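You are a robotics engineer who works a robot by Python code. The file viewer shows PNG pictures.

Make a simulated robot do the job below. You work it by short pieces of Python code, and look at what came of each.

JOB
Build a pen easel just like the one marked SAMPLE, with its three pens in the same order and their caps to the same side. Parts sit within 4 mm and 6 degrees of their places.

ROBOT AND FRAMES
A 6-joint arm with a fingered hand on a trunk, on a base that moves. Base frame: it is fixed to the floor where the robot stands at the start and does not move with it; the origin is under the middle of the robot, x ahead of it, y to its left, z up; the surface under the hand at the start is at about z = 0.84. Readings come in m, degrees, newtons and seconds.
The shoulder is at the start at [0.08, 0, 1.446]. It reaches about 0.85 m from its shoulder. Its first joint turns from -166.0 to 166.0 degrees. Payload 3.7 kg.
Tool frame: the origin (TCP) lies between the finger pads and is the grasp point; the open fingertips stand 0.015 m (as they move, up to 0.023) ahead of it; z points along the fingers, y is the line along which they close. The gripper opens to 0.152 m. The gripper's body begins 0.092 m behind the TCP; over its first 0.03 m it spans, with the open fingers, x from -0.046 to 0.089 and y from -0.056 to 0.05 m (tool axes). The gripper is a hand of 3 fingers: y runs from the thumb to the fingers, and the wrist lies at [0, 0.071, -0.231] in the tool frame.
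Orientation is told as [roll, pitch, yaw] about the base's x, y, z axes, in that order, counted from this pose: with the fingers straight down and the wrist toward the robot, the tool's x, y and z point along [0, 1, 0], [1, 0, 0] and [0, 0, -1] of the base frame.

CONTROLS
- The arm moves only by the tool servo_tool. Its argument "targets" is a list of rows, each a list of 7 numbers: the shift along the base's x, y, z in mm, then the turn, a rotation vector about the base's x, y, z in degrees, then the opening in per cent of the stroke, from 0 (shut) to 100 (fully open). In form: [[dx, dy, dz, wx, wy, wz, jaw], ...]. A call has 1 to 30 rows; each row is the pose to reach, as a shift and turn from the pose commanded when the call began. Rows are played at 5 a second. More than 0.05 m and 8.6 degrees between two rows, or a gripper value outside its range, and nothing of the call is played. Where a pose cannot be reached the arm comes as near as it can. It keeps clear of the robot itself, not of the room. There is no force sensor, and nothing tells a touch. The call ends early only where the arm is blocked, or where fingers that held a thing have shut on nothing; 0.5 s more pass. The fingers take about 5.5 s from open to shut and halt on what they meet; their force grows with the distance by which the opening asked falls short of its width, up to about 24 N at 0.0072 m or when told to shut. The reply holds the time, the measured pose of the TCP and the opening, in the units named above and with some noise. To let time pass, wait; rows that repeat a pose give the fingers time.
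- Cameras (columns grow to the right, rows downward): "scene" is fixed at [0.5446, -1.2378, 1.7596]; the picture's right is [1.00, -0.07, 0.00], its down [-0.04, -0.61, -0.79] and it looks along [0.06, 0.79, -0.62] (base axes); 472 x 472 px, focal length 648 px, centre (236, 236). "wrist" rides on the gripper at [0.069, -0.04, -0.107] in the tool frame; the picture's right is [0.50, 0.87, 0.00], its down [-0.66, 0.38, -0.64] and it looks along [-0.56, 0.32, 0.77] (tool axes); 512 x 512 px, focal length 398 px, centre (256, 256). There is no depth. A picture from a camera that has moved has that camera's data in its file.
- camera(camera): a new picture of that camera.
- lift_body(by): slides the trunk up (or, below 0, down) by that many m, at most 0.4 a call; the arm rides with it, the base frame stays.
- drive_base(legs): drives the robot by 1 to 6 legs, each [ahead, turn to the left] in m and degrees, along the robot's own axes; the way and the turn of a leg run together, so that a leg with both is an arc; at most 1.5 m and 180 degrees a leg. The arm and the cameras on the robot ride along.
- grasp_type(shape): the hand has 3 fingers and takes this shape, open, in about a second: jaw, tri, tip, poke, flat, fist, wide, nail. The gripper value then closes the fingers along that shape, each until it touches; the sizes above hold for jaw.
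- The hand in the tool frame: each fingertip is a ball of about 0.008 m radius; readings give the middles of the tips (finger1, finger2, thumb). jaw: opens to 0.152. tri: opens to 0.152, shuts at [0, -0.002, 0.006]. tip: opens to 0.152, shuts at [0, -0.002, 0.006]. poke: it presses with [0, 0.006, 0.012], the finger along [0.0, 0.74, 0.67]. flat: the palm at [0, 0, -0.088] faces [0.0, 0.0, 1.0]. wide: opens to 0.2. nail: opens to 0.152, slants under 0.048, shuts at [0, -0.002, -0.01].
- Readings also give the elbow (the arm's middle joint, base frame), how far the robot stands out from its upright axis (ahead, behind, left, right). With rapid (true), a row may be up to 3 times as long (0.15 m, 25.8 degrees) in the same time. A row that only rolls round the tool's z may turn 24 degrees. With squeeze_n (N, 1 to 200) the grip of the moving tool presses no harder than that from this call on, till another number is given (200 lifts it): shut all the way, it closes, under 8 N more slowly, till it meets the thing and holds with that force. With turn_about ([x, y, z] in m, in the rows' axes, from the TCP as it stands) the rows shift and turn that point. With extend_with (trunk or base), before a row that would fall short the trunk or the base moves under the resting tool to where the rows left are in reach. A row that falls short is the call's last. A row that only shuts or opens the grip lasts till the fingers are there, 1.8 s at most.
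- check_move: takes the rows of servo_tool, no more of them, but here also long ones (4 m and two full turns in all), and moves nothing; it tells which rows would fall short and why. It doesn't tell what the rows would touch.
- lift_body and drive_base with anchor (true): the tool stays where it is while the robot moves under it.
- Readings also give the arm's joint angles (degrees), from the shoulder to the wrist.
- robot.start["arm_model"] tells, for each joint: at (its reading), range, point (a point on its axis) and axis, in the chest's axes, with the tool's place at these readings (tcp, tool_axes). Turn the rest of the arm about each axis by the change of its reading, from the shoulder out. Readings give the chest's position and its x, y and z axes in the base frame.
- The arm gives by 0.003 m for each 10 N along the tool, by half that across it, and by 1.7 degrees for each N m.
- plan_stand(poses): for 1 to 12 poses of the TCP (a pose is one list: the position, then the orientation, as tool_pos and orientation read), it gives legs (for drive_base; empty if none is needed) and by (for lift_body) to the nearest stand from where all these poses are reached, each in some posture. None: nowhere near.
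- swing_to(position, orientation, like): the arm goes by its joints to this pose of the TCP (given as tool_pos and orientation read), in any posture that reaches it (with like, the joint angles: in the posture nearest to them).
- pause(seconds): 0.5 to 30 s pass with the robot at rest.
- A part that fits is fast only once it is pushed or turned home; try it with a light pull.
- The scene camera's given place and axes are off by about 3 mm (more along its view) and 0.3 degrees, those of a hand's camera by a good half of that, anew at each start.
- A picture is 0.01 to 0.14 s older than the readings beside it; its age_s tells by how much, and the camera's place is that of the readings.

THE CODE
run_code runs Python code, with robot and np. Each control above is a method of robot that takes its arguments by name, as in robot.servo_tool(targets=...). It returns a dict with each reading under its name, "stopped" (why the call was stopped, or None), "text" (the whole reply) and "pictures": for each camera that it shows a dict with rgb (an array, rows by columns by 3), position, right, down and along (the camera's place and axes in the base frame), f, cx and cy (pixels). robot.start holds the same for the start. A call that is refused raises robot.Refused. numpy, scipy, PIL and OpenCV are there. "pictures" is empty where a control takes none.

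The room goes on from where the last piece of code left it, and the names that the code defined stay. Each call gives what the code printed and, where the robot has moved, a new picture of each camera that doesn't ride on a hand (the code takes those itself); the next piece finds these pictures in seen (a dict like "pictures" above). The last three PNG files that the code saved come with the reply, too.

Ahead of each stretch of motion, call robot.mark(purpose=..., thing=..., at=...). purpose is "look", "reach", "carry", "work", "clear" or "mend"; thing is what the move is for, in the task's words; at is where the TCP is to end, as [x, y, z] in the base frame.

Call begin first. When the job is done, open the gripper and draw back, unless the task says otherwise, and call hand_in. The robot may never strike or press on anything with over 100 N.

Request:
begin()

```text
The code runs in /workdir/runs/start0.
time: 0.0
tool_pos: [0.5323, 0.0711, 0.9224]
orientation: [0.0, 0.0, 0.1]
finger_gap: 0.152
shape: jaw
fingertips: [[0.073, 0.0419, 0.006], [-0.0735, 0.0416, 0.0058], [0.0006, -0.0835, 0.0066]]
joint angles: [-7.7, 49.8, 0.0, 25.7, 5.5, -115.2, 8.2]
elbow: [0.3609, 0.0369, 1.251]
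trunk travel left (down, up): [-0.806, 0.034]
robot x, y, heading: [-0.0006, 0.0019, -0.3]
stands out: [0.658, 0.268, 0.304, 0.304]
chest position: [0.0011, -0.0002, 1.4469]
chest axes: [[1.0, 0.0, 0.0], [0.0, 1.0, 0.0], [0.0, 0.0, 1.0]]
at 0 s; pictures: scene
```

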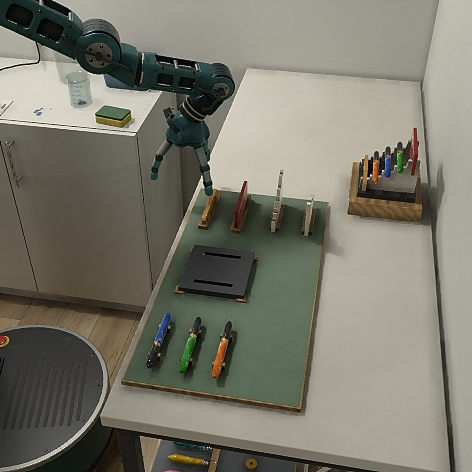

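```python
from PIL import Image
import cv2, json
print({k:v for k,v in robot.start.items() if k not in('pictures',)})
s=robot.camera(camera='scene')['pictures']['scene']
w=robot.camera(camera='wrist')['pictures']['wrist']
for p in (s,w): print({k:v for k,v in p.items() if k!='rgb'})
def save(p,name,box=None,scale=2):
    im=Image.fromarray(np.asarray(p['rgb'] if isinstance(p,dict) else p).astype(np.uint8))
    if box: im=im.crop(box)
    im=im.resize((int(im.width*scale),int(im.height*scale)),Image.BICUBIC); im.save(name)
save(s,'a.png',(330,110,450,230),8)
save(s,'b.png',(110,150,350,420),4)
save(w,'c.png')
```

```text
{'stopped': None, 'text': 'time: 0.0\ntool_pos: [0.5323, 0.0711, 0.9224]\norientation: [0.0, 0.0, 0.1]\nfinger_gap: 0.152\nshape: jaw\nfingertips: [[0.073, 0.0419, 0.006], [-0.0735, 0.0416, 0.0058], [0.0006, -0.0835, 0.0066]]\njoint angles: [-7.7, 49.8, 0.0, 25.7, 5.5, -115.2, 8.2]\nelbow: [0.3609, 0.0369, 1.251]\ntrunk travel left (down, up): [-0.806, 0.034]\nrobot x, y, heading: [-0.0006, 0.0019, -0.3]\nstands out: [0.658, 0.268, 0.304, 0.304]\nchest position: [0.0011, -0.0002, 1.4469]\nchest axes: [[1.0, 0.0, 0.0], [0.0, 1.0, 0.0], [0.0, 0.0, 1.0]]', 'time': 0.0, 'tool_pos': [0.5323, 0.0711, 0.9224], 'orientation': [0.0, 0.0, 0.1], 'finger_gap': 0.152, 'shape': 'jaw', 'fingertips': [[0.073, 0.0419, 0.006], [-0.0735, 0.0416, 0.0058], [0.0006, -0.0835, 0.0066]], 'joint angles': [-7.7, 49.8, 0.0, 25.7, 5.5, -115.2, 8.2], 'elbow': [0.3609, 0.0369, 1.251], 'trunk travel left (down, up)': [-0.806, 0.034], 'robot x, y, heading': [-0.0006, 0.0019, -0.3], 'stands out': [0.658, 0.268, 0.304, 0.304], 'chest position': [0.0011, -0.0002, 1.4469], 'chest axes': [[1.0, 0.0, 0.0], [0.0, 1.0, 0.0], [0.0, 0.0, 1.0]], 'arm_model': {'at': [-7.71, 49.85, 0.0, 25.67, 5.46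, -115.17, 8.24], 'range': [[-164.0, 164.0], [-66.0, 124.0], [0.0, 0.0], [2.0, 147.0], [-164.0, 164.0], [-115.0, 55.0], [-172.0, 172.0]], 'point': [[0.0799, 0.0, 0.0983], [0.0799, 0.0, 0.0001], [0.1575, 0.0105, -0.066], [0.3609, 0.038, -0.1932], [0.4325, 0.0477, -0.2481], [0.6033, 0.0708, -0.2926], [0.5583, 0.0708, -0.3462]], 'axis': [[0.0, 0.0, -1.0], [0.1341, -0.991, 0.0], [0.0, 0.0, 0.0], [0.1341, -0.991, 0.0], [0.9595, 0.1298, -0.25], [0.1099, -0.9897, -0.0921], [-0.6428, -0.0001, -0.7661]], 'slides': [False, False, False, False, False, False, False], 'tcp': [0.5326, 0.0708, -0.5231], 'tool_axes': [[-0.0001, 1.0, 0.0], [1.0, 0.0001, 0.0], [0.0, 0.0, -1.0]]}}
{'position': array([ 0.5446, -1.2378,  1.7596]), 'right': array([ 0.9975, -0.07  ,  0.    ]), 'down': array([-0.0431, -0.614 , -0.7882]), 'along': array([ 0.0552,  0.7862, -0.6155]), 'f': 648.4, 'cx': 236.0, 'cy': 236.0, 'age_s': 0.118}
{'position': array([0.4931, 0.1387, 1.0296]), 'right': array([0.8654, 0.5011, 0.    ]), 'down': array([ 0.3837, -0.663 ,  0.6428]), 'along': array([ 0.3221, -0.5562, -0.766 ]), 'f': 397.6, 'cx': 256.0, 'cy': 256.0, 'age_s': 0.118}
at 0 s; pictures: a.png, b.png, c.png
```

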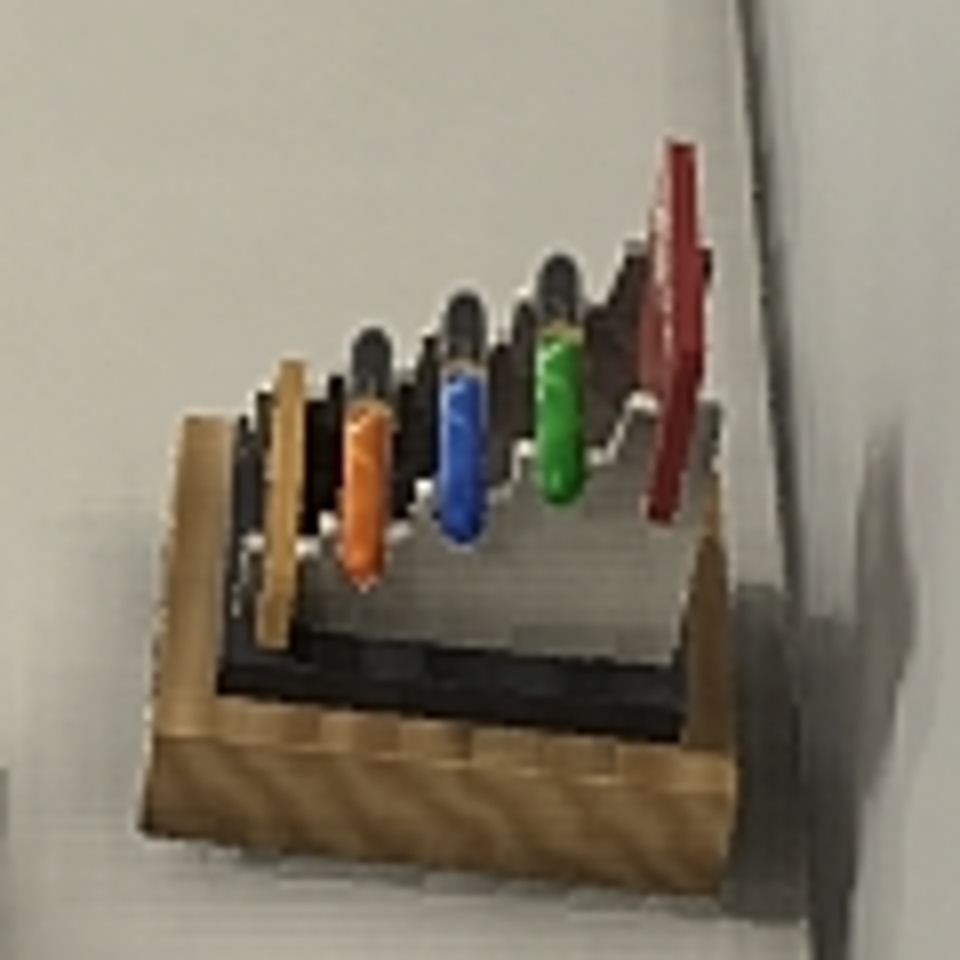

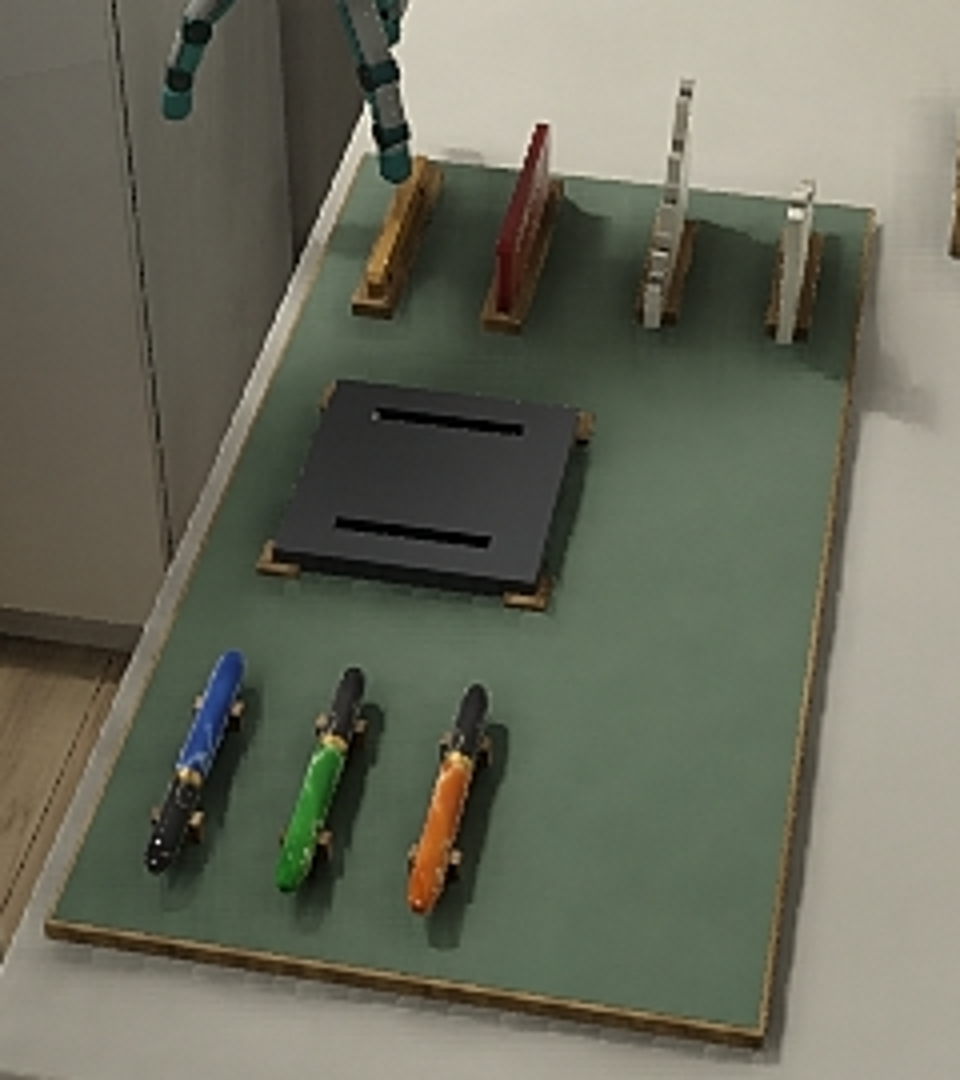

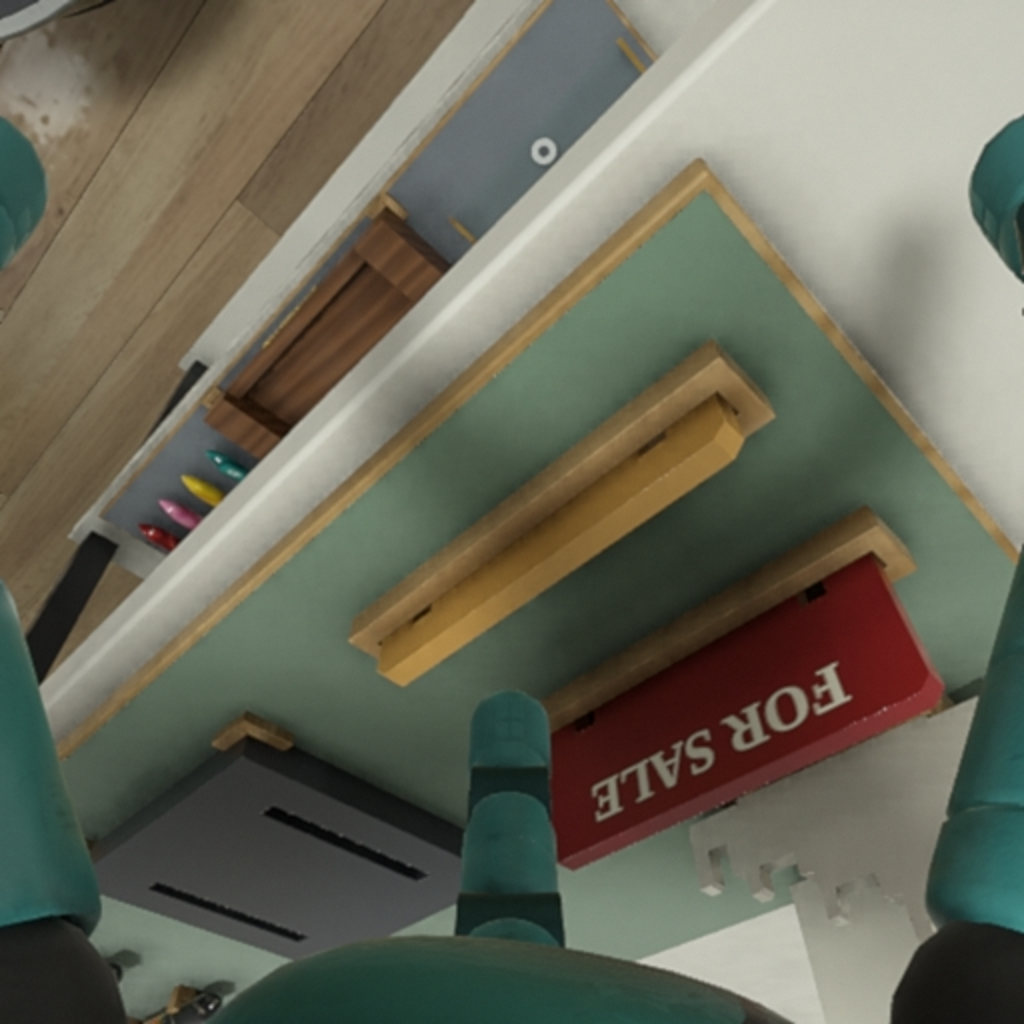

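```python
def grab(cam,n=6):
    ps=[robot.camera(camera=cam) for _ in range(n)]
    p=dict(ps[-1]['pictures'][cam])
    p['rgb']=np.mean([q['pictures'][cam]['rgb'].astype(float) for q in ps],0)
    for k in('position','right','down','along'): p[k]=np.mean([q['pictures'][cam][k] for q in ps],0)
    p['read']={k:v for k,v in ps[-1].items() if k not in('pictures','text')}
    return p
S0=grab('scene',12); W0=grab('wrist',8)
print(S0['read'])
print(np.abs(S0['rgb']-s['rgb']).mean())
def ray(p,u,v):
    d=p['along']+p['right']*(u-p['cx'])/p['f']+p['down']*(v-p['cy'])/p['f']
    return np.array(p['position']),d/np.linalg.norm(d)
def hit(p,u,v,z):
    o,d=ray(p,u,v); return o+d*(z-o[2])/d[2]
def proj(p,X):
    d=np.asarray(X)-p['position']; z=d@p['along']
    return np.stack([p['cx']+p['f']*(d@p['right'])/z,p['cy']+p['f']*(d@p['down'])/z],-1)
def tri(obs):
    A=np.zeros((3,3));b=np.zeros(3)
    for p,u,v in obs:
        o,d=ray(p,u,v);M=np.eye(3)-np.outer(d,d);A+=M;b+=M@o
    X=np.linalg.solve(A,b)
    return X,[np.round(proj(p,X)-[u,v],1) for p,u,v in obs]
def save(p,name,box=None,scale=2,gamma=1.0):
    a=np.asarray(p['rgb'] if isinstance(p,dict) else p).astype(float)
    a=255*(a/255)**gamma
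    im=Image.fromarray(np.clip(a,0,255).astype(np.uint8))
    if box: im=im.crop(box)
    im=im.resize((int(im.width*scale),int(im.height*scale)),Image.LANCZOS); im.save(name)
np.set_printoptions(precision=4,suppress=True)
save(S0,'a.png',(340,120,440,230),10,0.6)
save(S0,'b.png',(190,160,330,250),8,0.8)
save(W0,'c.png',(320,320,512,512),6,1.0)
```

```text
{'stopped': None, 'taken': ''}
0.6354364915493633
at 0 s; pictures: a.png, b.png, c.png
```

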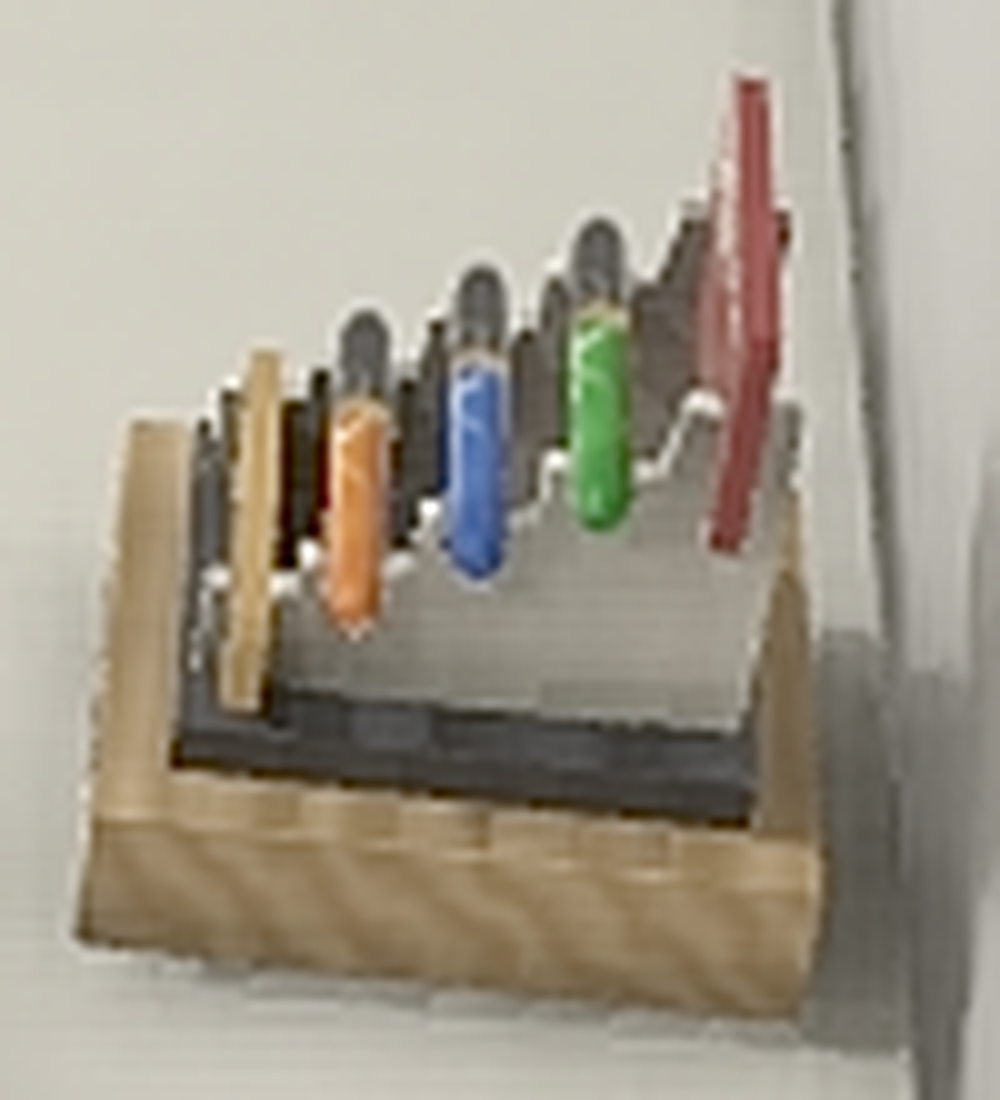

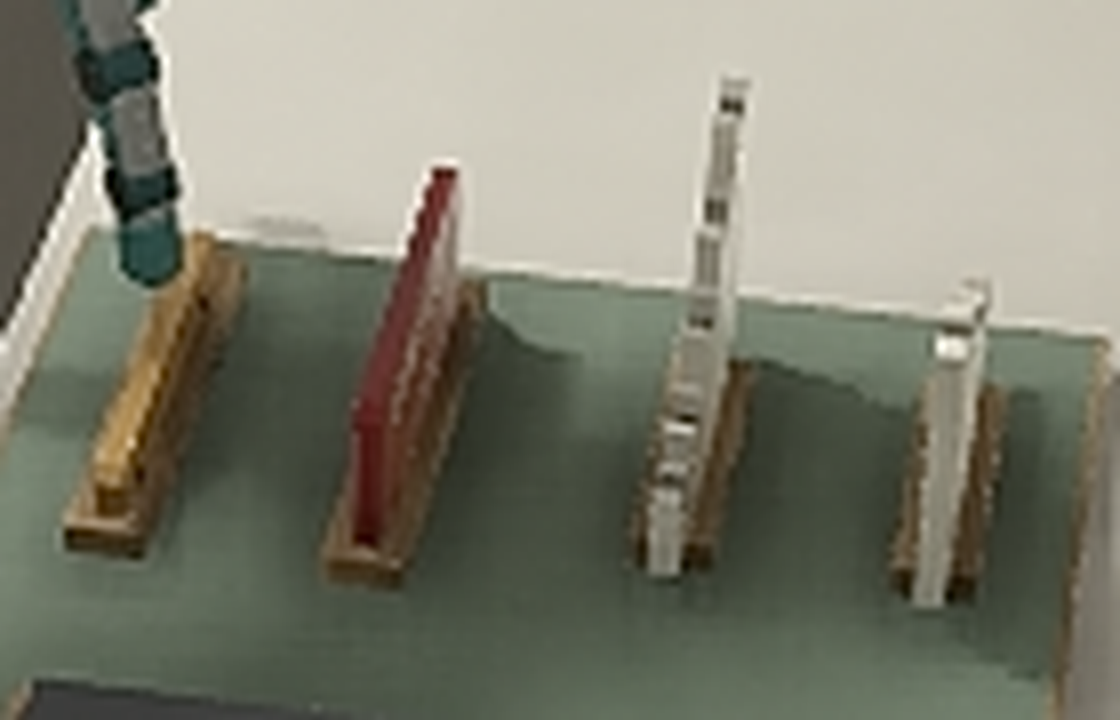

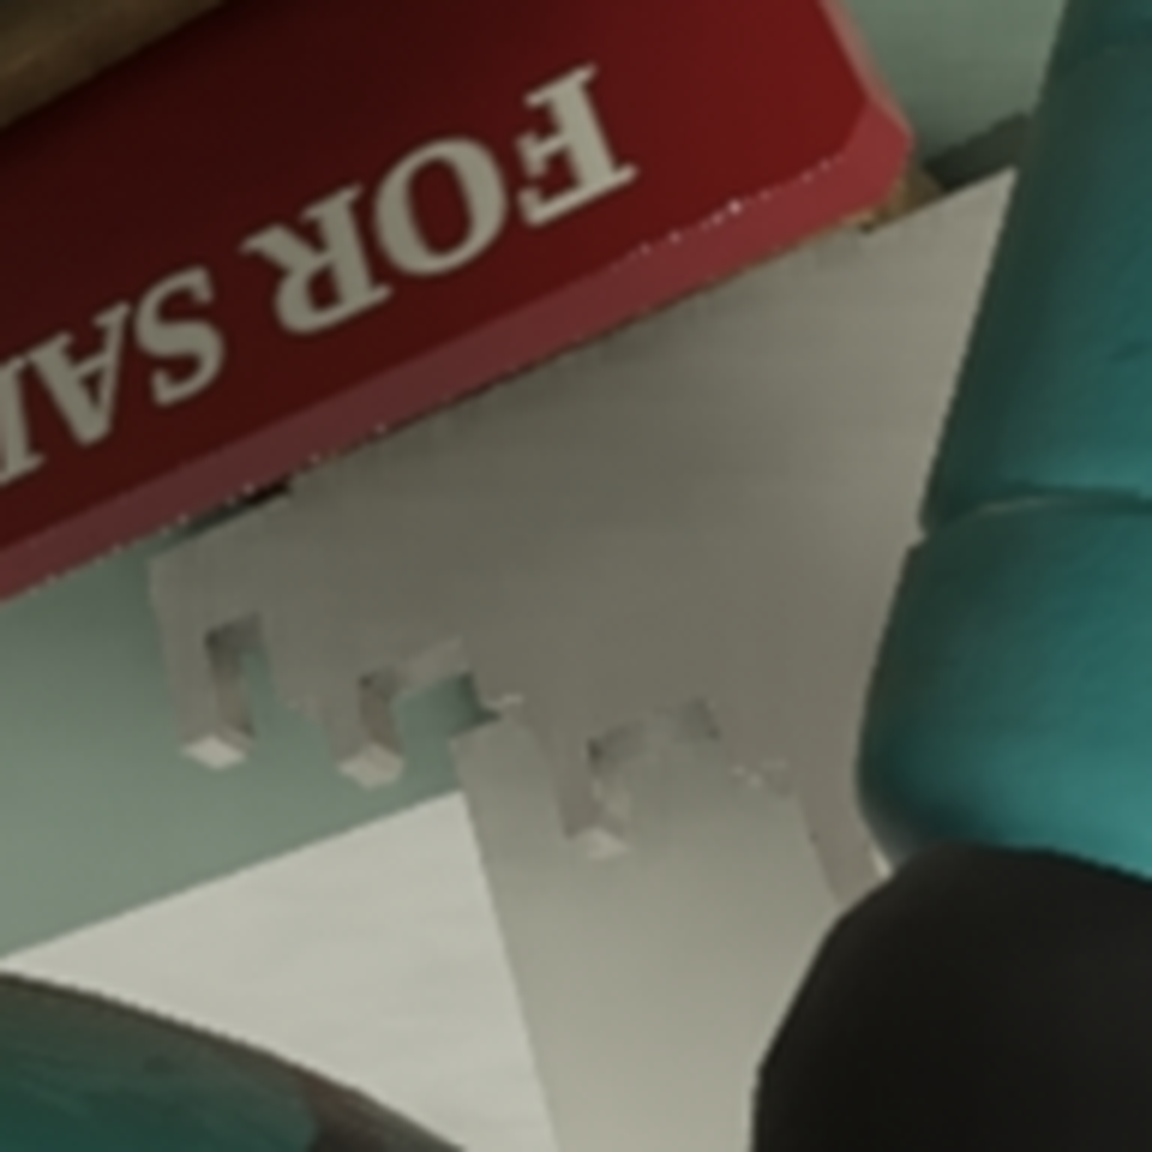

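```python
from PIL import ImageDraw
def zoom(p,name,box,scale=None,gamma=1.0,lines=None,pts=None,step=10,norm=False):
    a=np.asarray(p['rgb']).astype(float)
    if norm:
        c=a[box[1]:box[3],box[0]:box[2]]; lo,hi=np.percentile(c,1),np.percentile(c,99.5); a=np.clip((a-lo)/(hi-lo),0,1)*255
    a=255*(a/255)**gamma
    if scale is None: scale=int(1100/max(box[2]-box[0],box[3]-box[1]))
    im=Image.fromarray(np.clip(a,0,255).astype(np.uint8)).crop(box)
    im=im.resize((int(im.width*scale),int(im.height*scale)),Image.BICUBIC)
    d=ImageDraw.Draw(im)
    for u in range(-(-box[0]//step)*step,box[2],step):
        x=(u-box[0])*scale; d.line([x,0,x,8],fill=(255,255,0)); d.text((x+2,8),str(u),fill=(255,255,0))
    for v in range(-(-box[1]//step)*step,box[3],step):
        y=(v-box[1])*scale; d.line([0,y,8,y],fill=(255,255,0)); d.text((10,y-5),str(v),fill=(255,255,0))
    for L in lines or []:
        col=(255,0,255)
        if isinstance(L,tuple): L,col=L
        q=(proj(p,np.array(L))-box[:2])*scale
        d.line([tuple(x) for x in q],fill=col,width=1)
    for X in pts or []:
        x,y=(proj(p,X)-box[:2])*scale; d.ellipse([x-3,y-3,x+3,y+3],outline=(0,255,255))
    im.save(name); print(name,box,scale)
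zoom(S0,'a.png',(168,236,268,310),10,0.6)
zoom(W0,'b.png',(40,340,240,490),5,0.6)
zoom(W0,'c.png',(160,60,512,450),3,0.9,step=20)
```

```text
a.png (168, 236, 268, 310) 10
b.png (40, 340, 240, 490) 5
c.png (160, 60, 512, 450) 3
at 0 s; pictures: a.png, b.png, c.png
```

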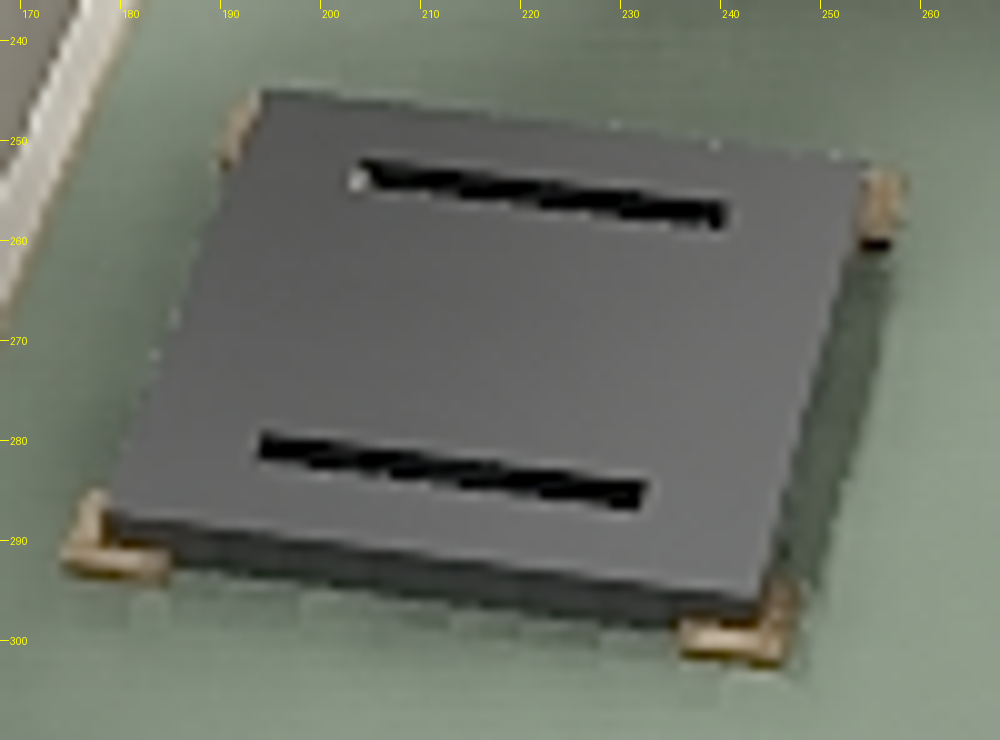

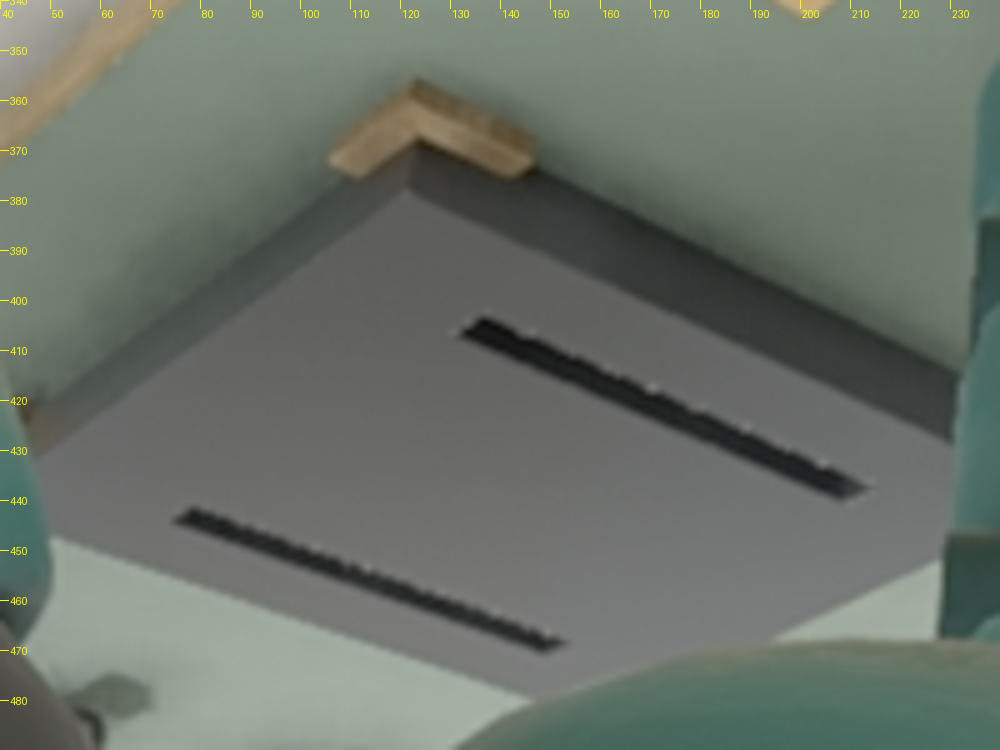

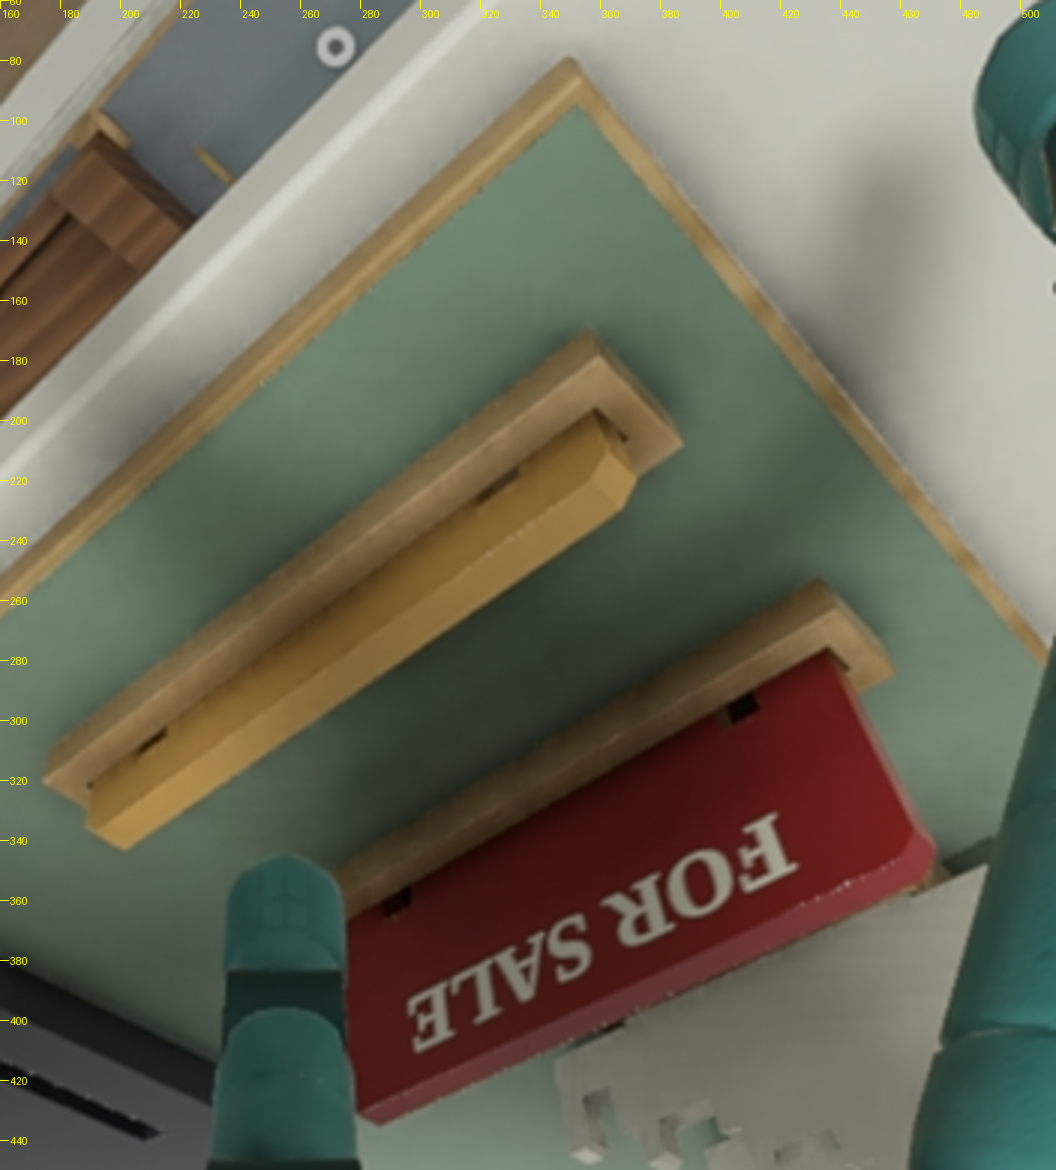

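```python
def Z(p,box,sc): return lambda x,y:(p,box[0]+x/sc,box[1]+y/sc)
a=Z(S0,(168,236),10); b=Z(W0,(40,340),5); c=Z(W0,(160,60),3); e=Z(S0,(190,160),8)
for n,o in [('base corner -x+y',[a(260,90),b(408,190)]),
 ('slotA -x+y',[a(360,156),b(482,316)]),('slotA -x-y',[a(352,186),b(456,335)]),
 ('slotA +x+y',[a(730,203),b(872,487)]),('slotA +x-y',[a(724,231),b(845,501)]),
 ('slotB -x+y',[a(263,430),b(193,507)]),('slotB -x-y',[a(256,460),b(172,522)]),
 ('slotB +x+y',[a(649,482),b(570,642)]),('slotB +x-y',[a(640,512),b(545,655)]),
 ('sign top -x+y',[e(435,168),c(912,832)]),('sign top +x+y',[e(459,170),c(935,852)]),
 ('sign top -x-y',[e(353,420),c(356,1110)]),('sign top +x-y',[e(382,423),c(380,1126)]),
 ('bar top -x-y',[e(92,480),c(92,832)]),('bar top +x-y',[e(122,484),c(124,851)]),
 ('bar top +x+y',[e(214,234),c(620,508)]),
 ('barrack -x-y',[e(62,527),c(42,781)]),
 ('tray corner',[e(90,226),c(577,80)]),
 ]:
    print(n,*tri(o))
for x,y in [(260,90),(872,160),(760,594),(106,508)]: print(hit(*a(x,y),0.852))
for u,v in [(121.5,380.5),(301,409),(329,202)]: print(hit(S0,u,v,0.84))
g=Z(S0,(340,120),10)
for x,y in [(78,938),(800,1018)]: print(hit(*g(x,y),0.83))
```

```text
base corner -x+y [ 0.5326 -0.1245  0.8684] [array([ 1. , -0.2]), array([-3.1, -1. ])]
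slotA -x+y [ 0.5532 -0.15    0.8694] [array([ 0.8, -0.2]), array([-2.1, -0.7])]
slotA -x-y [ 0.5515 -0.1589  0.8685] [array([ 1. , -0.2]), array([-2.6, -0.9])]
slotA +x+y [ 0.6307 -0.171   0.8688] [array([ 0.2, -0.1]), array([-0.6, -0.3])]
slotA +x-y [ 0.6292 -0.1791  0.8681] [array([ 0.4, -0.2]), array([-0.9, -0.5])]
slotB -x+y [ 0.5308 -0.2369  0.8687] [array([ 1. , -0.1]), array([-2.3, -0.6])]
slotB -x-y [ 0.5291 -0.2455  0.8682] [array([ 1. , -0.1]), array([-2.3, -0.5])]
slotB +x+y [ 0.6082 -0.2575  0.8682] [array([ 0.6, -0.2]), array([-1.2, -0.5])]
slotB +x-y [ 0.6061 -0.2661  0.868 ] [array([ 0.7, -0.2]), array([-1.4, -0.6])]
sign top -x+y [0.6551 0.0577 0.9101] [array([-0.2,  0.3]), array([1.8, 0.9])]
sign top +x+y [0.6622 0.0561 0.9101] [array([-0.2,  0.3]), array([1.6, 0.8])]
sign top -x-y [ 0.6245 -0.0638  0.9089] [array([ 0.8, -0.5]), array([-3. , -1.8])]
sign top +x-y [ 0.6323 -0.0665  0.9094] [array([ 0.7, -0.5]), array([-2.7, -1.7])]
bar top -x-y [ 0.552  -0.0459  0.878 ] [array([ 1.2, -0.3]), array([-4.2, -1.8])]
bar top +x-y [ 0.5602 -0.0483  0.878 ] [array([ 1.1, -0.4]), array([-3.9, -1.7])]
bar top +x+y [0.5903 0.0707 0.882 ] [array([ 0.3, -0.1]), array([-1.4, -0.7])]
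barrack -x-y [ 0.5421 -0.0513  0.8654] [array([ 0.9, -0.2]), array([-2.9, -1.2])]
tray corner [0.5532 0.1134 0.858 ] [array([ 0.3, -0.1]), array([-1.5, -0.7])]
[ 0.5301 -0.1045  0.852 ]
[ 0.6642 -0.1386  0.852 ]
[ 0.6285 -0.2756  0.852 ]
[ 0.4957 -0.2404  0.852 ]
[ 0.3929 -0.4686  0.84  ]
[ 0.7046 -0.5525  0.84  ]
[0.8658 0.0569 0.84  ]
[0.9058 0.0182 0.83  ]
[ 1.0717 -0.0261  0.83  ]
at 0 s; pictures: none, as the robot has not moved
```

```python
from scipy.spatial.transform import Rotation as Rot
from scipy.optimize import least_squares
AM=robot.start['arm_model']
at=np.array(AM['at']);rng=np.array(AM['range']);PT=np.array(AM['point']);AX=np.array(AM['axis'])
R0=np.array([[0,1,0],[1,0,0],[0,0,-1.]]).T
def Rz(d): return Rot.from_euler('z',d,degrees=True).as_matrix()
def Rori(o): return Rot.from_euler('xyz',o,degrees=True).as_matrix()@R0
def fk(q):
    R=np.eye(3);t=np.zeros(3);js=[]
    for i in range(7):
        js.append(R@PT[i]+t)
        if i==2: continue
        Ri=Rot.from_rotvec(AX[i]/np.linalg.norm(AX[i])*np.radians(q[i]-at[i])).as_matrix()
        t=t+R@(PT[i]-Ri@PT[i]);R=R@Ri
    return R@np.array(AM['tcp'])+t,R@np.array(AM['tool_axes']).T,js
idx=[0,1,3,4,5,6]
def ik(P,R,chest,q0,head=0):
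    Pc=Rz(-head)@(np.array(P)-chest);Rc=Rz(-head)@R
    def f(x):
        q=np.zeros(7);q[idx]=x;p,r,_=fk(q)
        return np.r_[(p-Pc)*1000,np.degrees(Rot.from_matrix(r@Rc.T).as_rotvec())*3]
    r=least_squares(f,np.clip(np.array(q0)[idx],rng[idx,0]+.01,rng[idx,1]-.01),bounds=(rng[idx,0],rng[idx,1]))
    q=np.zeros(7);q[idx]=r.x
    return q,np.linalg.norm(r.fun)
TH=-14.5;ex=Rz(TH)[:,0];ey=Rz(TH)[:,1];ez=np.array([0,0,1.])
O=np.array([0.580,-0.208,0])
def T2W(u,v,z): return O+ex*u+ey*v+ez*z
def W2T(X): d=np.array(X)-O; return np.array([d@ex,d@ey,d@ez])
for n,(x,y),z in [('side1 near bottom',(662,576),.866),('side2 near bottom',(928,607),.866),('rack1',(105,553),.857),('rack2',(365,585),.857),('rack3',(672,568),.857),('rack4',(932,597),.857)]:
    X=hit(*e(x,y),z);print(n,X,W2T(X))
h=Z(S0,(110,150),4)
for n,(x,y) in [('blue far',(233,660)),('blue near',(158,860)),('green far',(353,677)),('green near',(287,880)),('or far',(476,694)),('or near',(420,902))]:
    X=hit(*h(x,y),.875);print(n,X,W2T(X))
for u,v in [(388,0),(25,345),(200,168)]: print('table edge',W2T(hit(W0,u,v,0.846)))
print('origin',W2T([0,0,0]))
for z in(0.2,0.25,0.3,0.35):
    P=np.array([hit(S0,u,v,z)[:2] for u,v in[(0,331),(40,325),(80,335),(103,360),(108,385),(95,420),(60,447),(20,460)]])
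    r=least_squares(lambda x:np.linalg.norm(P-x[:2],axis=1)-x[2],[0,0,.3]);print(z,r.x,r.fun.std())
print([robot.camera(camera='wrist')['pictures']['wrist']['position'] for _ in range(4)])
zoom(S0,'a.png',(0,236,330,472),3,0.6,step=20)
zoom(S0,'b.png',(0,0,260,220),4,0.6,step=20)
```

```text
side1 near bottom [ 0.7085 -0.0875  0.866 ] [0.0943 0.1488 0.866 ]
side2 near bottom [ 0.7812 -0.1069  0.866 ] [0.1694 0.1483 0.866 ]
rack1 [ 0.5522 -0.0541  0.857 ] [-0.0655  0.1421  0.857 ]
rack2 [ 0.6254 -0.0742  0.857 ] [0.0105 0.1409 0.857 ]
rack3 [ 0.7134 -0.0724  0.857 ] [0.0952 0.1646 0.857 ]
rack4 [ 0.7854 -0.091   0.857 ] [0.1696 0.1647 0.857 ]
blue far [ 0.4771 -0.3443  0.875 ] [-0.0655 -0.1577  0.875 ]
blue near [ 0.4456 -0.4665  0.875 ] [-0.0654 -0.2839  0.875 ]
green far [ 0.5342 -0.3597  0.875 ] [-0.0063 -0.1583  0.875 ]
green near [ 0.5024 -0.4819  0.875 ] [-0.0066 -0.2846  0.875 ]
or far [ 0.5919 -0.375   0.875 ] [ 0.0533 -0.1587  0.875 ]
or near [ 0.5599 -0.4982  0.875 ] [ 0.0533 -0.286   0.875 ]
table edge [-0.1178  0.3336  0.846 ]
table edge [-0.1244  0.0224  0.846 ]
table edge [-0.1241  0.2258  0.846 ]
origin [-0.6136  0.0562  0.    ]
0.2 [-0.0147  0.0606  0.2608] 0.005425978528240788
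0.25 [0.0033 0.019  0.2524] 0.005252024356387699
0.3 [ 0.0212 -0.0226  0.2441] 0.005078070184542462
0.35 [ 0.0391 -0.0643  0.2357] 0.0049041160126948365
[array([0.4931, 0.1387, 1.0296]), array([0.4931, 0.1387, 1.0296]), array([0.4931, 0.1387, 1.0296]), array([0.4931, 0.1387, 1.0296])]
a.png (0, 236, 330, 472) 3
b.png (0, 0, 260, 220) 4
at 0 s; pictures: a.png, b.png
```

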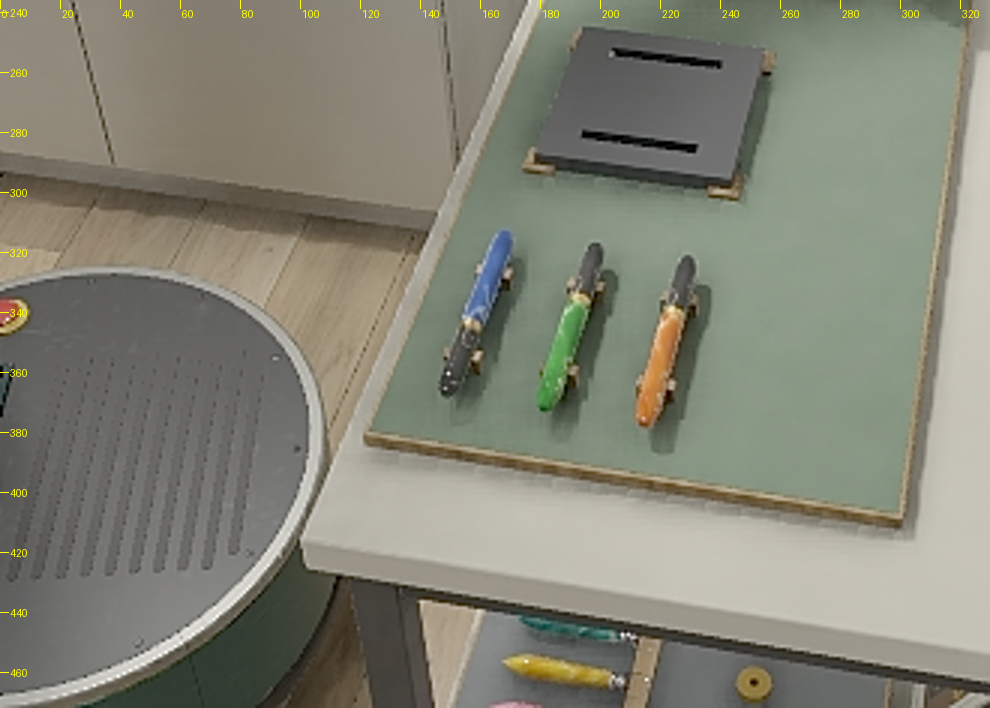

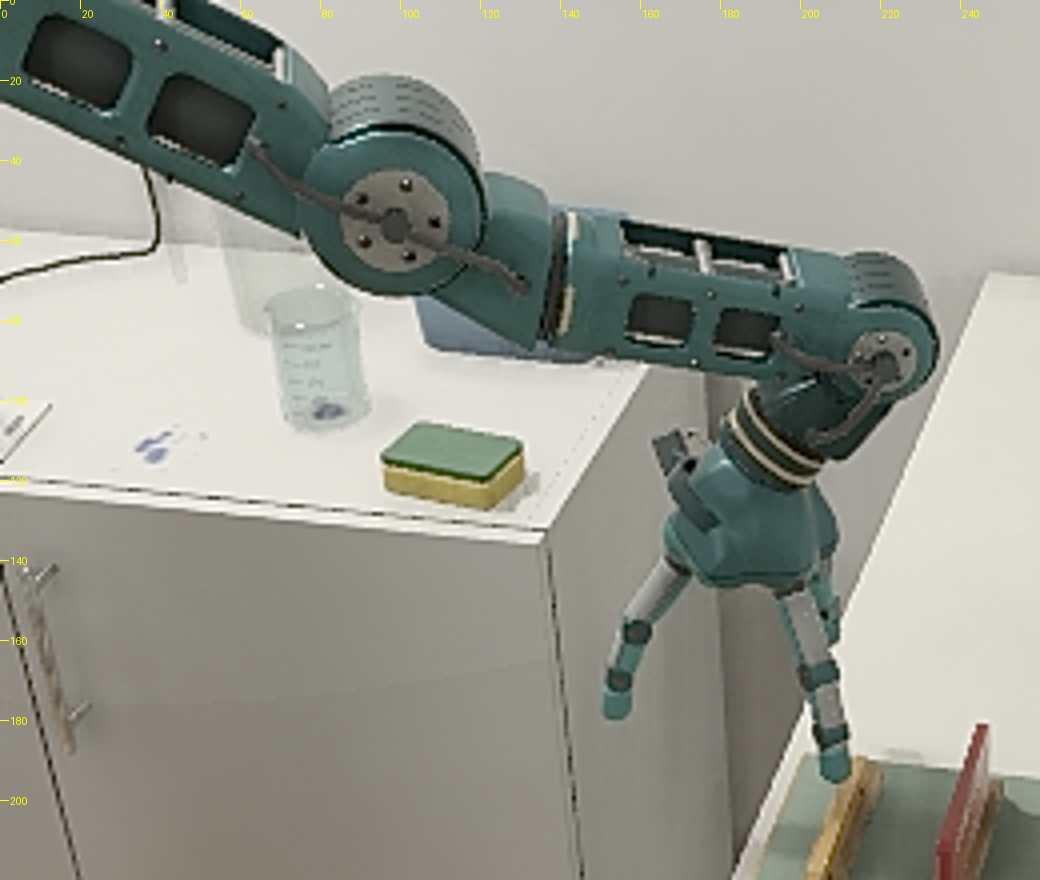

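```python
def Rphi(phi): return Rz(phi+TH)@R0
places={'s1':(0.095,0.21),'s2':(0.17,0.21),'bar':(-0.0655,0.21),'sign':(0.01,0.21),'slA':(0,0.045),'slB':(0,-0.045),'front':(-0.055,0),'back':(0.055,0),'blue':(-0.0655,-0.222),'or':(0.053,-0.222)}
def yawrange(P,chest,head=0):
    out=[]
    for sg in(-1,1):
        q=at.copy();row=''
        for phi in range(0,200,15):
            q,er=ik(P,Rphi(sg*phi),chest,q,head);row+='#' if er<0.5 else '.'
        out.append(row)
    return out[0][:0:-1]+'|'+out[1][0]+'|'+out[1][1:]
import time
t=time.time()
for (bx,by,cz) in [(0.12,-0.03,1.30),(0.12,-0.03,1.40),(0.16,-0.04,1.35)]:
    print(bx,by,cz)
    for n,(u,v) in places.items():
        print('%6s'%n,yawrange(T2W(u,v,0.885),np.array([bx,by,cz])),yawrange(T2W(u,v,0.98),np.array([bx,by,cz])))
print(time.time()-t)
```

```text
0.12 -0.03 1.3
    s1 ...........#.|.|...#......... .............|.|.............
    s2 .............|.|............. .............|.|......#......
   bar .............|.|............. .............|.|.............
  sign .............|.|............. .............|.|.............
   slA .............|.|............. .............|.|.............
   slB .............|.|............. .............|.|.............
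 front .............|.|............. .............|.|.............
  back .............|.|............. .............|.|.............
  blue .............|.|............. .............|.|.............
    or ......#......|.|............. .............|.|.............
0.12 -0.03 1.4
    s1 .............|.|............. ...........#.|.|...#.........
    s2 .............|.|..........#.. .............|.|.............
   bar .............|.|............. .............|.|.............
  sign ...########..|.|.....#######. .............|.|.............
   slA .............|.|....#######.. .............|.|.............
   slB .#######.....|.|...#######... .............|.|.............
 front .............|.|............. .............|.|.............
  back ..........#..|.|............. .............|.|.............
  blue #######......|.|########..... .............|.|.............
    or .............|.|....#........ .............|.|.............
0.16 -0.04 1.35
    s1 .............|.|............. .............|.|.............
    s2 .............|.|......#...... .............|.|.............
   bar .............|.|............. .............|.|.............
  sign .............|.|............. .............|.|.............
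   slA .............|.|............. .............|.|.............
   slB .............|.|............. .............|.|.............
 front .............|.|............. .............|.|.............
  back .............|.|............. .............|.|.............
  blue .............|.|............. .............|.|.............
    or .............|.|............. .............|.|.............
19.407597064971924
at 0 s; pictures: none, as the robot has not moved
```

```python
AXn=np.array([x/np.linalg.norm(x) if np.linalg.norm(x)>0 else x for x in AX])
def rod(k,th):
    K=np.array([[0,-k[2],k[1]],[k[2],0,-k[0]],[-k[1],k[0],0]]);return np.eye(3)+np.sin(th)*K+(1-np.cos(th))*K@K
TA=Rot.from_matrix(np.array(AM['tool_axes']).T).as_matrix();TC=np.array(AM['tcp'])
def fk(q):
    R=np.eye(3);t=np.zeros(3);js=[];ax=[]
    for i in idx:
        js.append(R@PT[i]+t);ax.append(R@AXn[i])
        Ri=rod(AXn[i],np.radians(q[i]-at[i]))
        t=t+R@(PT[i]-Ri@PT[i]);R=R@Ri
    return R@TC+t,R@TA,np.array(js),np.array(ax)
def ik(P,R,chest,q0,head=0):
    Pc=Rz(-head)@(np.array(P)-chest);Rc=Rz(-head)@R;q=np.array(q0,float)
    for it in range(60):
        p,r,js,ax=fk(q)
        er=np.r_[Pc-p,Rot.from_matrix(Rc@r.T).as_rotvec()*.2]
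        if np.linalg.norm(er)<1e-4:break
        J=np.vstack([np.cross(ax,p-js).T,ax.T*.2])
        dq=np.degrees(np.linalg.solve(J.T@J+1e-5*np.eye(6),J.T@er));dq*=min(1,15/np.abs(dq).max())
        q[idx]=np.clip(q[idx]+dq,rng[idx,0],rng[idx,1])
    return q,np.linalg.norm(er)*1000
print(fk(at)[0])
for phi in(0,45,90,135,-45,-90,-135): print(phi,ik(T2W(0,0,.9),Rphi(phi),np.array([.12,-.03,1.4]),at))
t0=time.time()
for (bx,by,cz) in [(0.12,-0.03,1.30),(0.12,-0.03,1.40),(0.17,-0.04,1.35),(0.17,-0.04,1.446)]:
    print(bx,by,cz)
    for n,(u,v) in places.items():
        print('%6s'%n,yawrange(T2W(u,v,0.885),np.array([bx,by,cz])),yawrange(T2W(u,v,0.98),np.array([bx,by,cz])))
print(time.time()-t0)
```

```text
[ 0.5326  0.0708 -0.5231]
0 (array([  23.2058,   35.2961,    0.    ,   64.4269,   -8.5479, -115.    ,
        -13.1747]), np.float64(131.37045957576063))
45 (array([  17.6749,   29.7713,    0.    ,   70.3624,  -35.2138, -115.    ,
        -62.0215]), np.float64(46.5579121560935))
90 (array([  15.3933,   20.3111,    0.    ,   85.689 ,  -41.0038, -101.6272,
       -101.1063]), np.float64(0.02323277774373246))
135 (array([  18.7808,   12.0852,    0.    ,   97.9928,  -25.3015,  -78.7834,
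       -141.3493]), np.float64(0.00011319821201090659))
-45 (array([  30.3937,   33.2763,    0.    ,   65.7278,   25.0564, -115.    ,
         40.5989]), np.float64(93.4680020469946))
-90 (array([  34.2093,   24.8745,    0.    ,   78.2835,   40.9744, -112.6901,
         83.4386]), np.float64(0.07793525014829482))
-135 (array([ 33.8149,  15.4872,   0.    ,  93.0907,  35.4077, -88.8586,
       121.3003]), np.float64(0.09604465652303516))
0.12 -0.03 1.3
    s1 ...........#.|.|...#......... ...#####.....|.|.......#####.
    s2 ...####......|.|............. ##...........|.|......#......
   bar ...#####.....|.|........####. ....#........|.|.............
  sign ...#####.....|.|.......#####. ...####......|.|.........###.
   slA ..#####......|.|......#####.. ..##.........|.|........##...
   slB .#####.......|.|.....#####... .###.........|.|.......###...
 front .#####.......|.|......####... .............|.|.............
  back .######......|.|.....#####... ..###........|.|......####...
  blue #####........|.|...#####..... ###..........|.|.....###.....
    or ......#......|.|..........### ######.......|.|..........###
0.12 -0.03 1.4
    s1 ...######....|.|......######. ##.........#.|.|...#########.
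    s2 .............|.|..........##. ...####......|.|........####.
   bar ...#######...|.|......######. ...#####.....|.|........####.
  sign ...########..|.|.....#######. ...######....|.|.......#####.
   slA ..######.....|.|....#######.. ..#####......|.|......#####..
   slB .#######.....|.|...#######... .#####.......|.|.....#####...
 front .######......|.|....######... .#####.......|.|......####...
  back ..........#..|.|...........## .######......|.|.....#####...
  blue #######......|.|########..... #####........|.|...#####.....
    or .............|.|....#.....### .............|.|.............
0.17 -0.04 1.35
    s1 ...#######...|.|.....#######. ...#####.....|.|.......#####.
    s2 ...######....|.|......######. ...########..|.|....########.
   bar ....#####....|.|........##### ....##.......|.|..........##.
  sign ...######....|.|.......#####. ...####......|.|.........###.
   slA ..#####......|.|.....######.. ..###........|.|.......###...
   slB .#####.......|.|....######... .###.........|.|......####...
 front .#####.......|.|.....#####... .###.........|.|.............
  back .######......|.|....######... .####........|.|......####...
  blue #####........|.|..######..... ###..........|.|....####.....
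    or ########.....|.|#.........### #####........|.|...######....
0.17 -0.04 1.446
    s1 ...#######...|.|.....#######. ...#######...|.|.....#######.
    s2 ...###.......|.|............. ...######....|.|......######.
   bar ...#######...|.|......####### ....#####....|.|........#####
  sign ...########..|.|.....#######. ...######....|.|.......#####.
   slA ..#######....|.|...########.. ..#####......|.|.....######..
   slB .#######.....|.|..########... .#####.......|.|....######...
 front .#######.....|.|...#######... .#####.......|.|.....#####...
  back .#########...|.|.#########... .######......|.|....######...
  blue ########.....|#|########..... #####........|.|..######.....
    or #####........|.|.........#### ########.....|.|#............
15.302514553070068
at 0 s; pictures: none, as the robot has not moved
```

```python
def hitplane(p,u,v,X0,n):
    o,d=ray(p,u,v); return o+d*((np.array(X0)-o)@n)/(d@n)
P0=hit(*g(78,938),0.847);P1=hit(*g(800,1018),0.847);print(W2T(P0),W2T(P1))
Pt=hitplane(*g(95,820),P0,ey);print('plinth top',W2T(Pt),W2T(hitplane(*g(822,893),P1,ey)))
B0=hit(*g(170,767),Pt[2]);B1=hit(*g(750,828),Pt[2]);print(W2T(B0),W2T(B1))
Bt=hitplane(*g(173,735),B0,ey);print(W2T(Bt))
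C=(B0+B1)/2+ey*0.068;C[2]=Bt[2]
for n,xy in dict(backbot=(738,728),backtop=(800,412),post5=(700,412),step=(650,478),post4=(555,468),post3=(430,520),post2=(308,562),post1=(212,590),frontbot=(195,678)).items():
    print(n,Rz(-TH)@(hitplane(*g(*xy),C-ey*0.049,ey)-C))
for n,xy in dict(orange=(352,607),blue=(477,555),green=(604,505),barbot=(241,711),bartop=(246,655),signbot=(724,551),signtop=(762,342)).items():
    print(n,Rz(-TH)@(hitplane(*g(*xy),C-ey*0.063,ey)-C))
k=Z(W0,(320,320),6)
for n,xy in dict(frontbot=(148,555),post1a=(182,748),post1b=(210,736),slotb0=(205,637),slotb1=(257,612),tab0=(290,495),tab1=(868,232),post2a=(340,768),post2b=(368,748),n1a=(358,683),n1b=(462,638),s1=(488,700),post3a=(572,842),post3b=(605,828),n2a=(588,748),n2b=(705,700)).items():
    print(n,W2T(hitplane(*k(*xy),T2W(0.091,0,0),ex)))
```

```text
[0.2581 0.2767 0.847 ] [0.4267 0.2754 0.847 ]
plinth top [0.2585 0.2767 0.8814] [0.4255 0.2754 0.883 ]
[0.2751 0.3021 0.8814] [0.4103 0.3014 0.8814]
[0.2747 0.3021 0.8906]
backbot [ 0.063  -0.049   0.0057]
backtop [ 0.0625 -0.049   0.0927]
post5 [ 0.0405 -0.049   0.0902]
step [ 0.0322 -0.049   0.0716]
post4 [ 0.0107 -0.049   0.0718]
post3 [-0.0154 -0.049   0.0546]
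post2 [-0.0417 -0.049   0.04  ]
post1 [-0.0629 -0.049   0.0296]
frontbot [-0.0639 -0.049   0.0045]
orange [-0.031  -0.063   0.0376]
blue [-0.0047 -0.063   0.0551]
green [ 0.0216 -0.063   0.0717]
barbot [-0.0528 -0.063   0.0056]
bartop [-0.0535 -0.063   0.0215]
signbot [ 0.05   -0.063   0.0625]
signtop [ 0.0493 -0.063   0.1179]
frontbot [0.091  0.1493 0.866 ]
post1a [0.091  0.1492 0.8916]
post1b [0.091  0.1535 0.8916]
slotb0 [0.091  0.1555 0.8796]
slotb1 [0.091  0.1637 0.8792]
tab0 [0.091  0.172  0.8666]
tab1 [0.091  0.2513 0.8665]
post2a [0.091  0.1702 0.9008]
post2b [0.091  0.1744 0.8999]
n1a [0.091  0.1751 0.8923]
n1b [0.091  0.1897 0.892 ]
s1 [0.091  0.1908 0.8997]
post3a [0.091  0.1957 0.9169]
post3b [0.091  0.1998 0.9167]
n2a [0.091  0.2006 0.9084]
n2b [0.091 0.215 0.908]
at 0 s; pictures: none, as the robot has not moved
```

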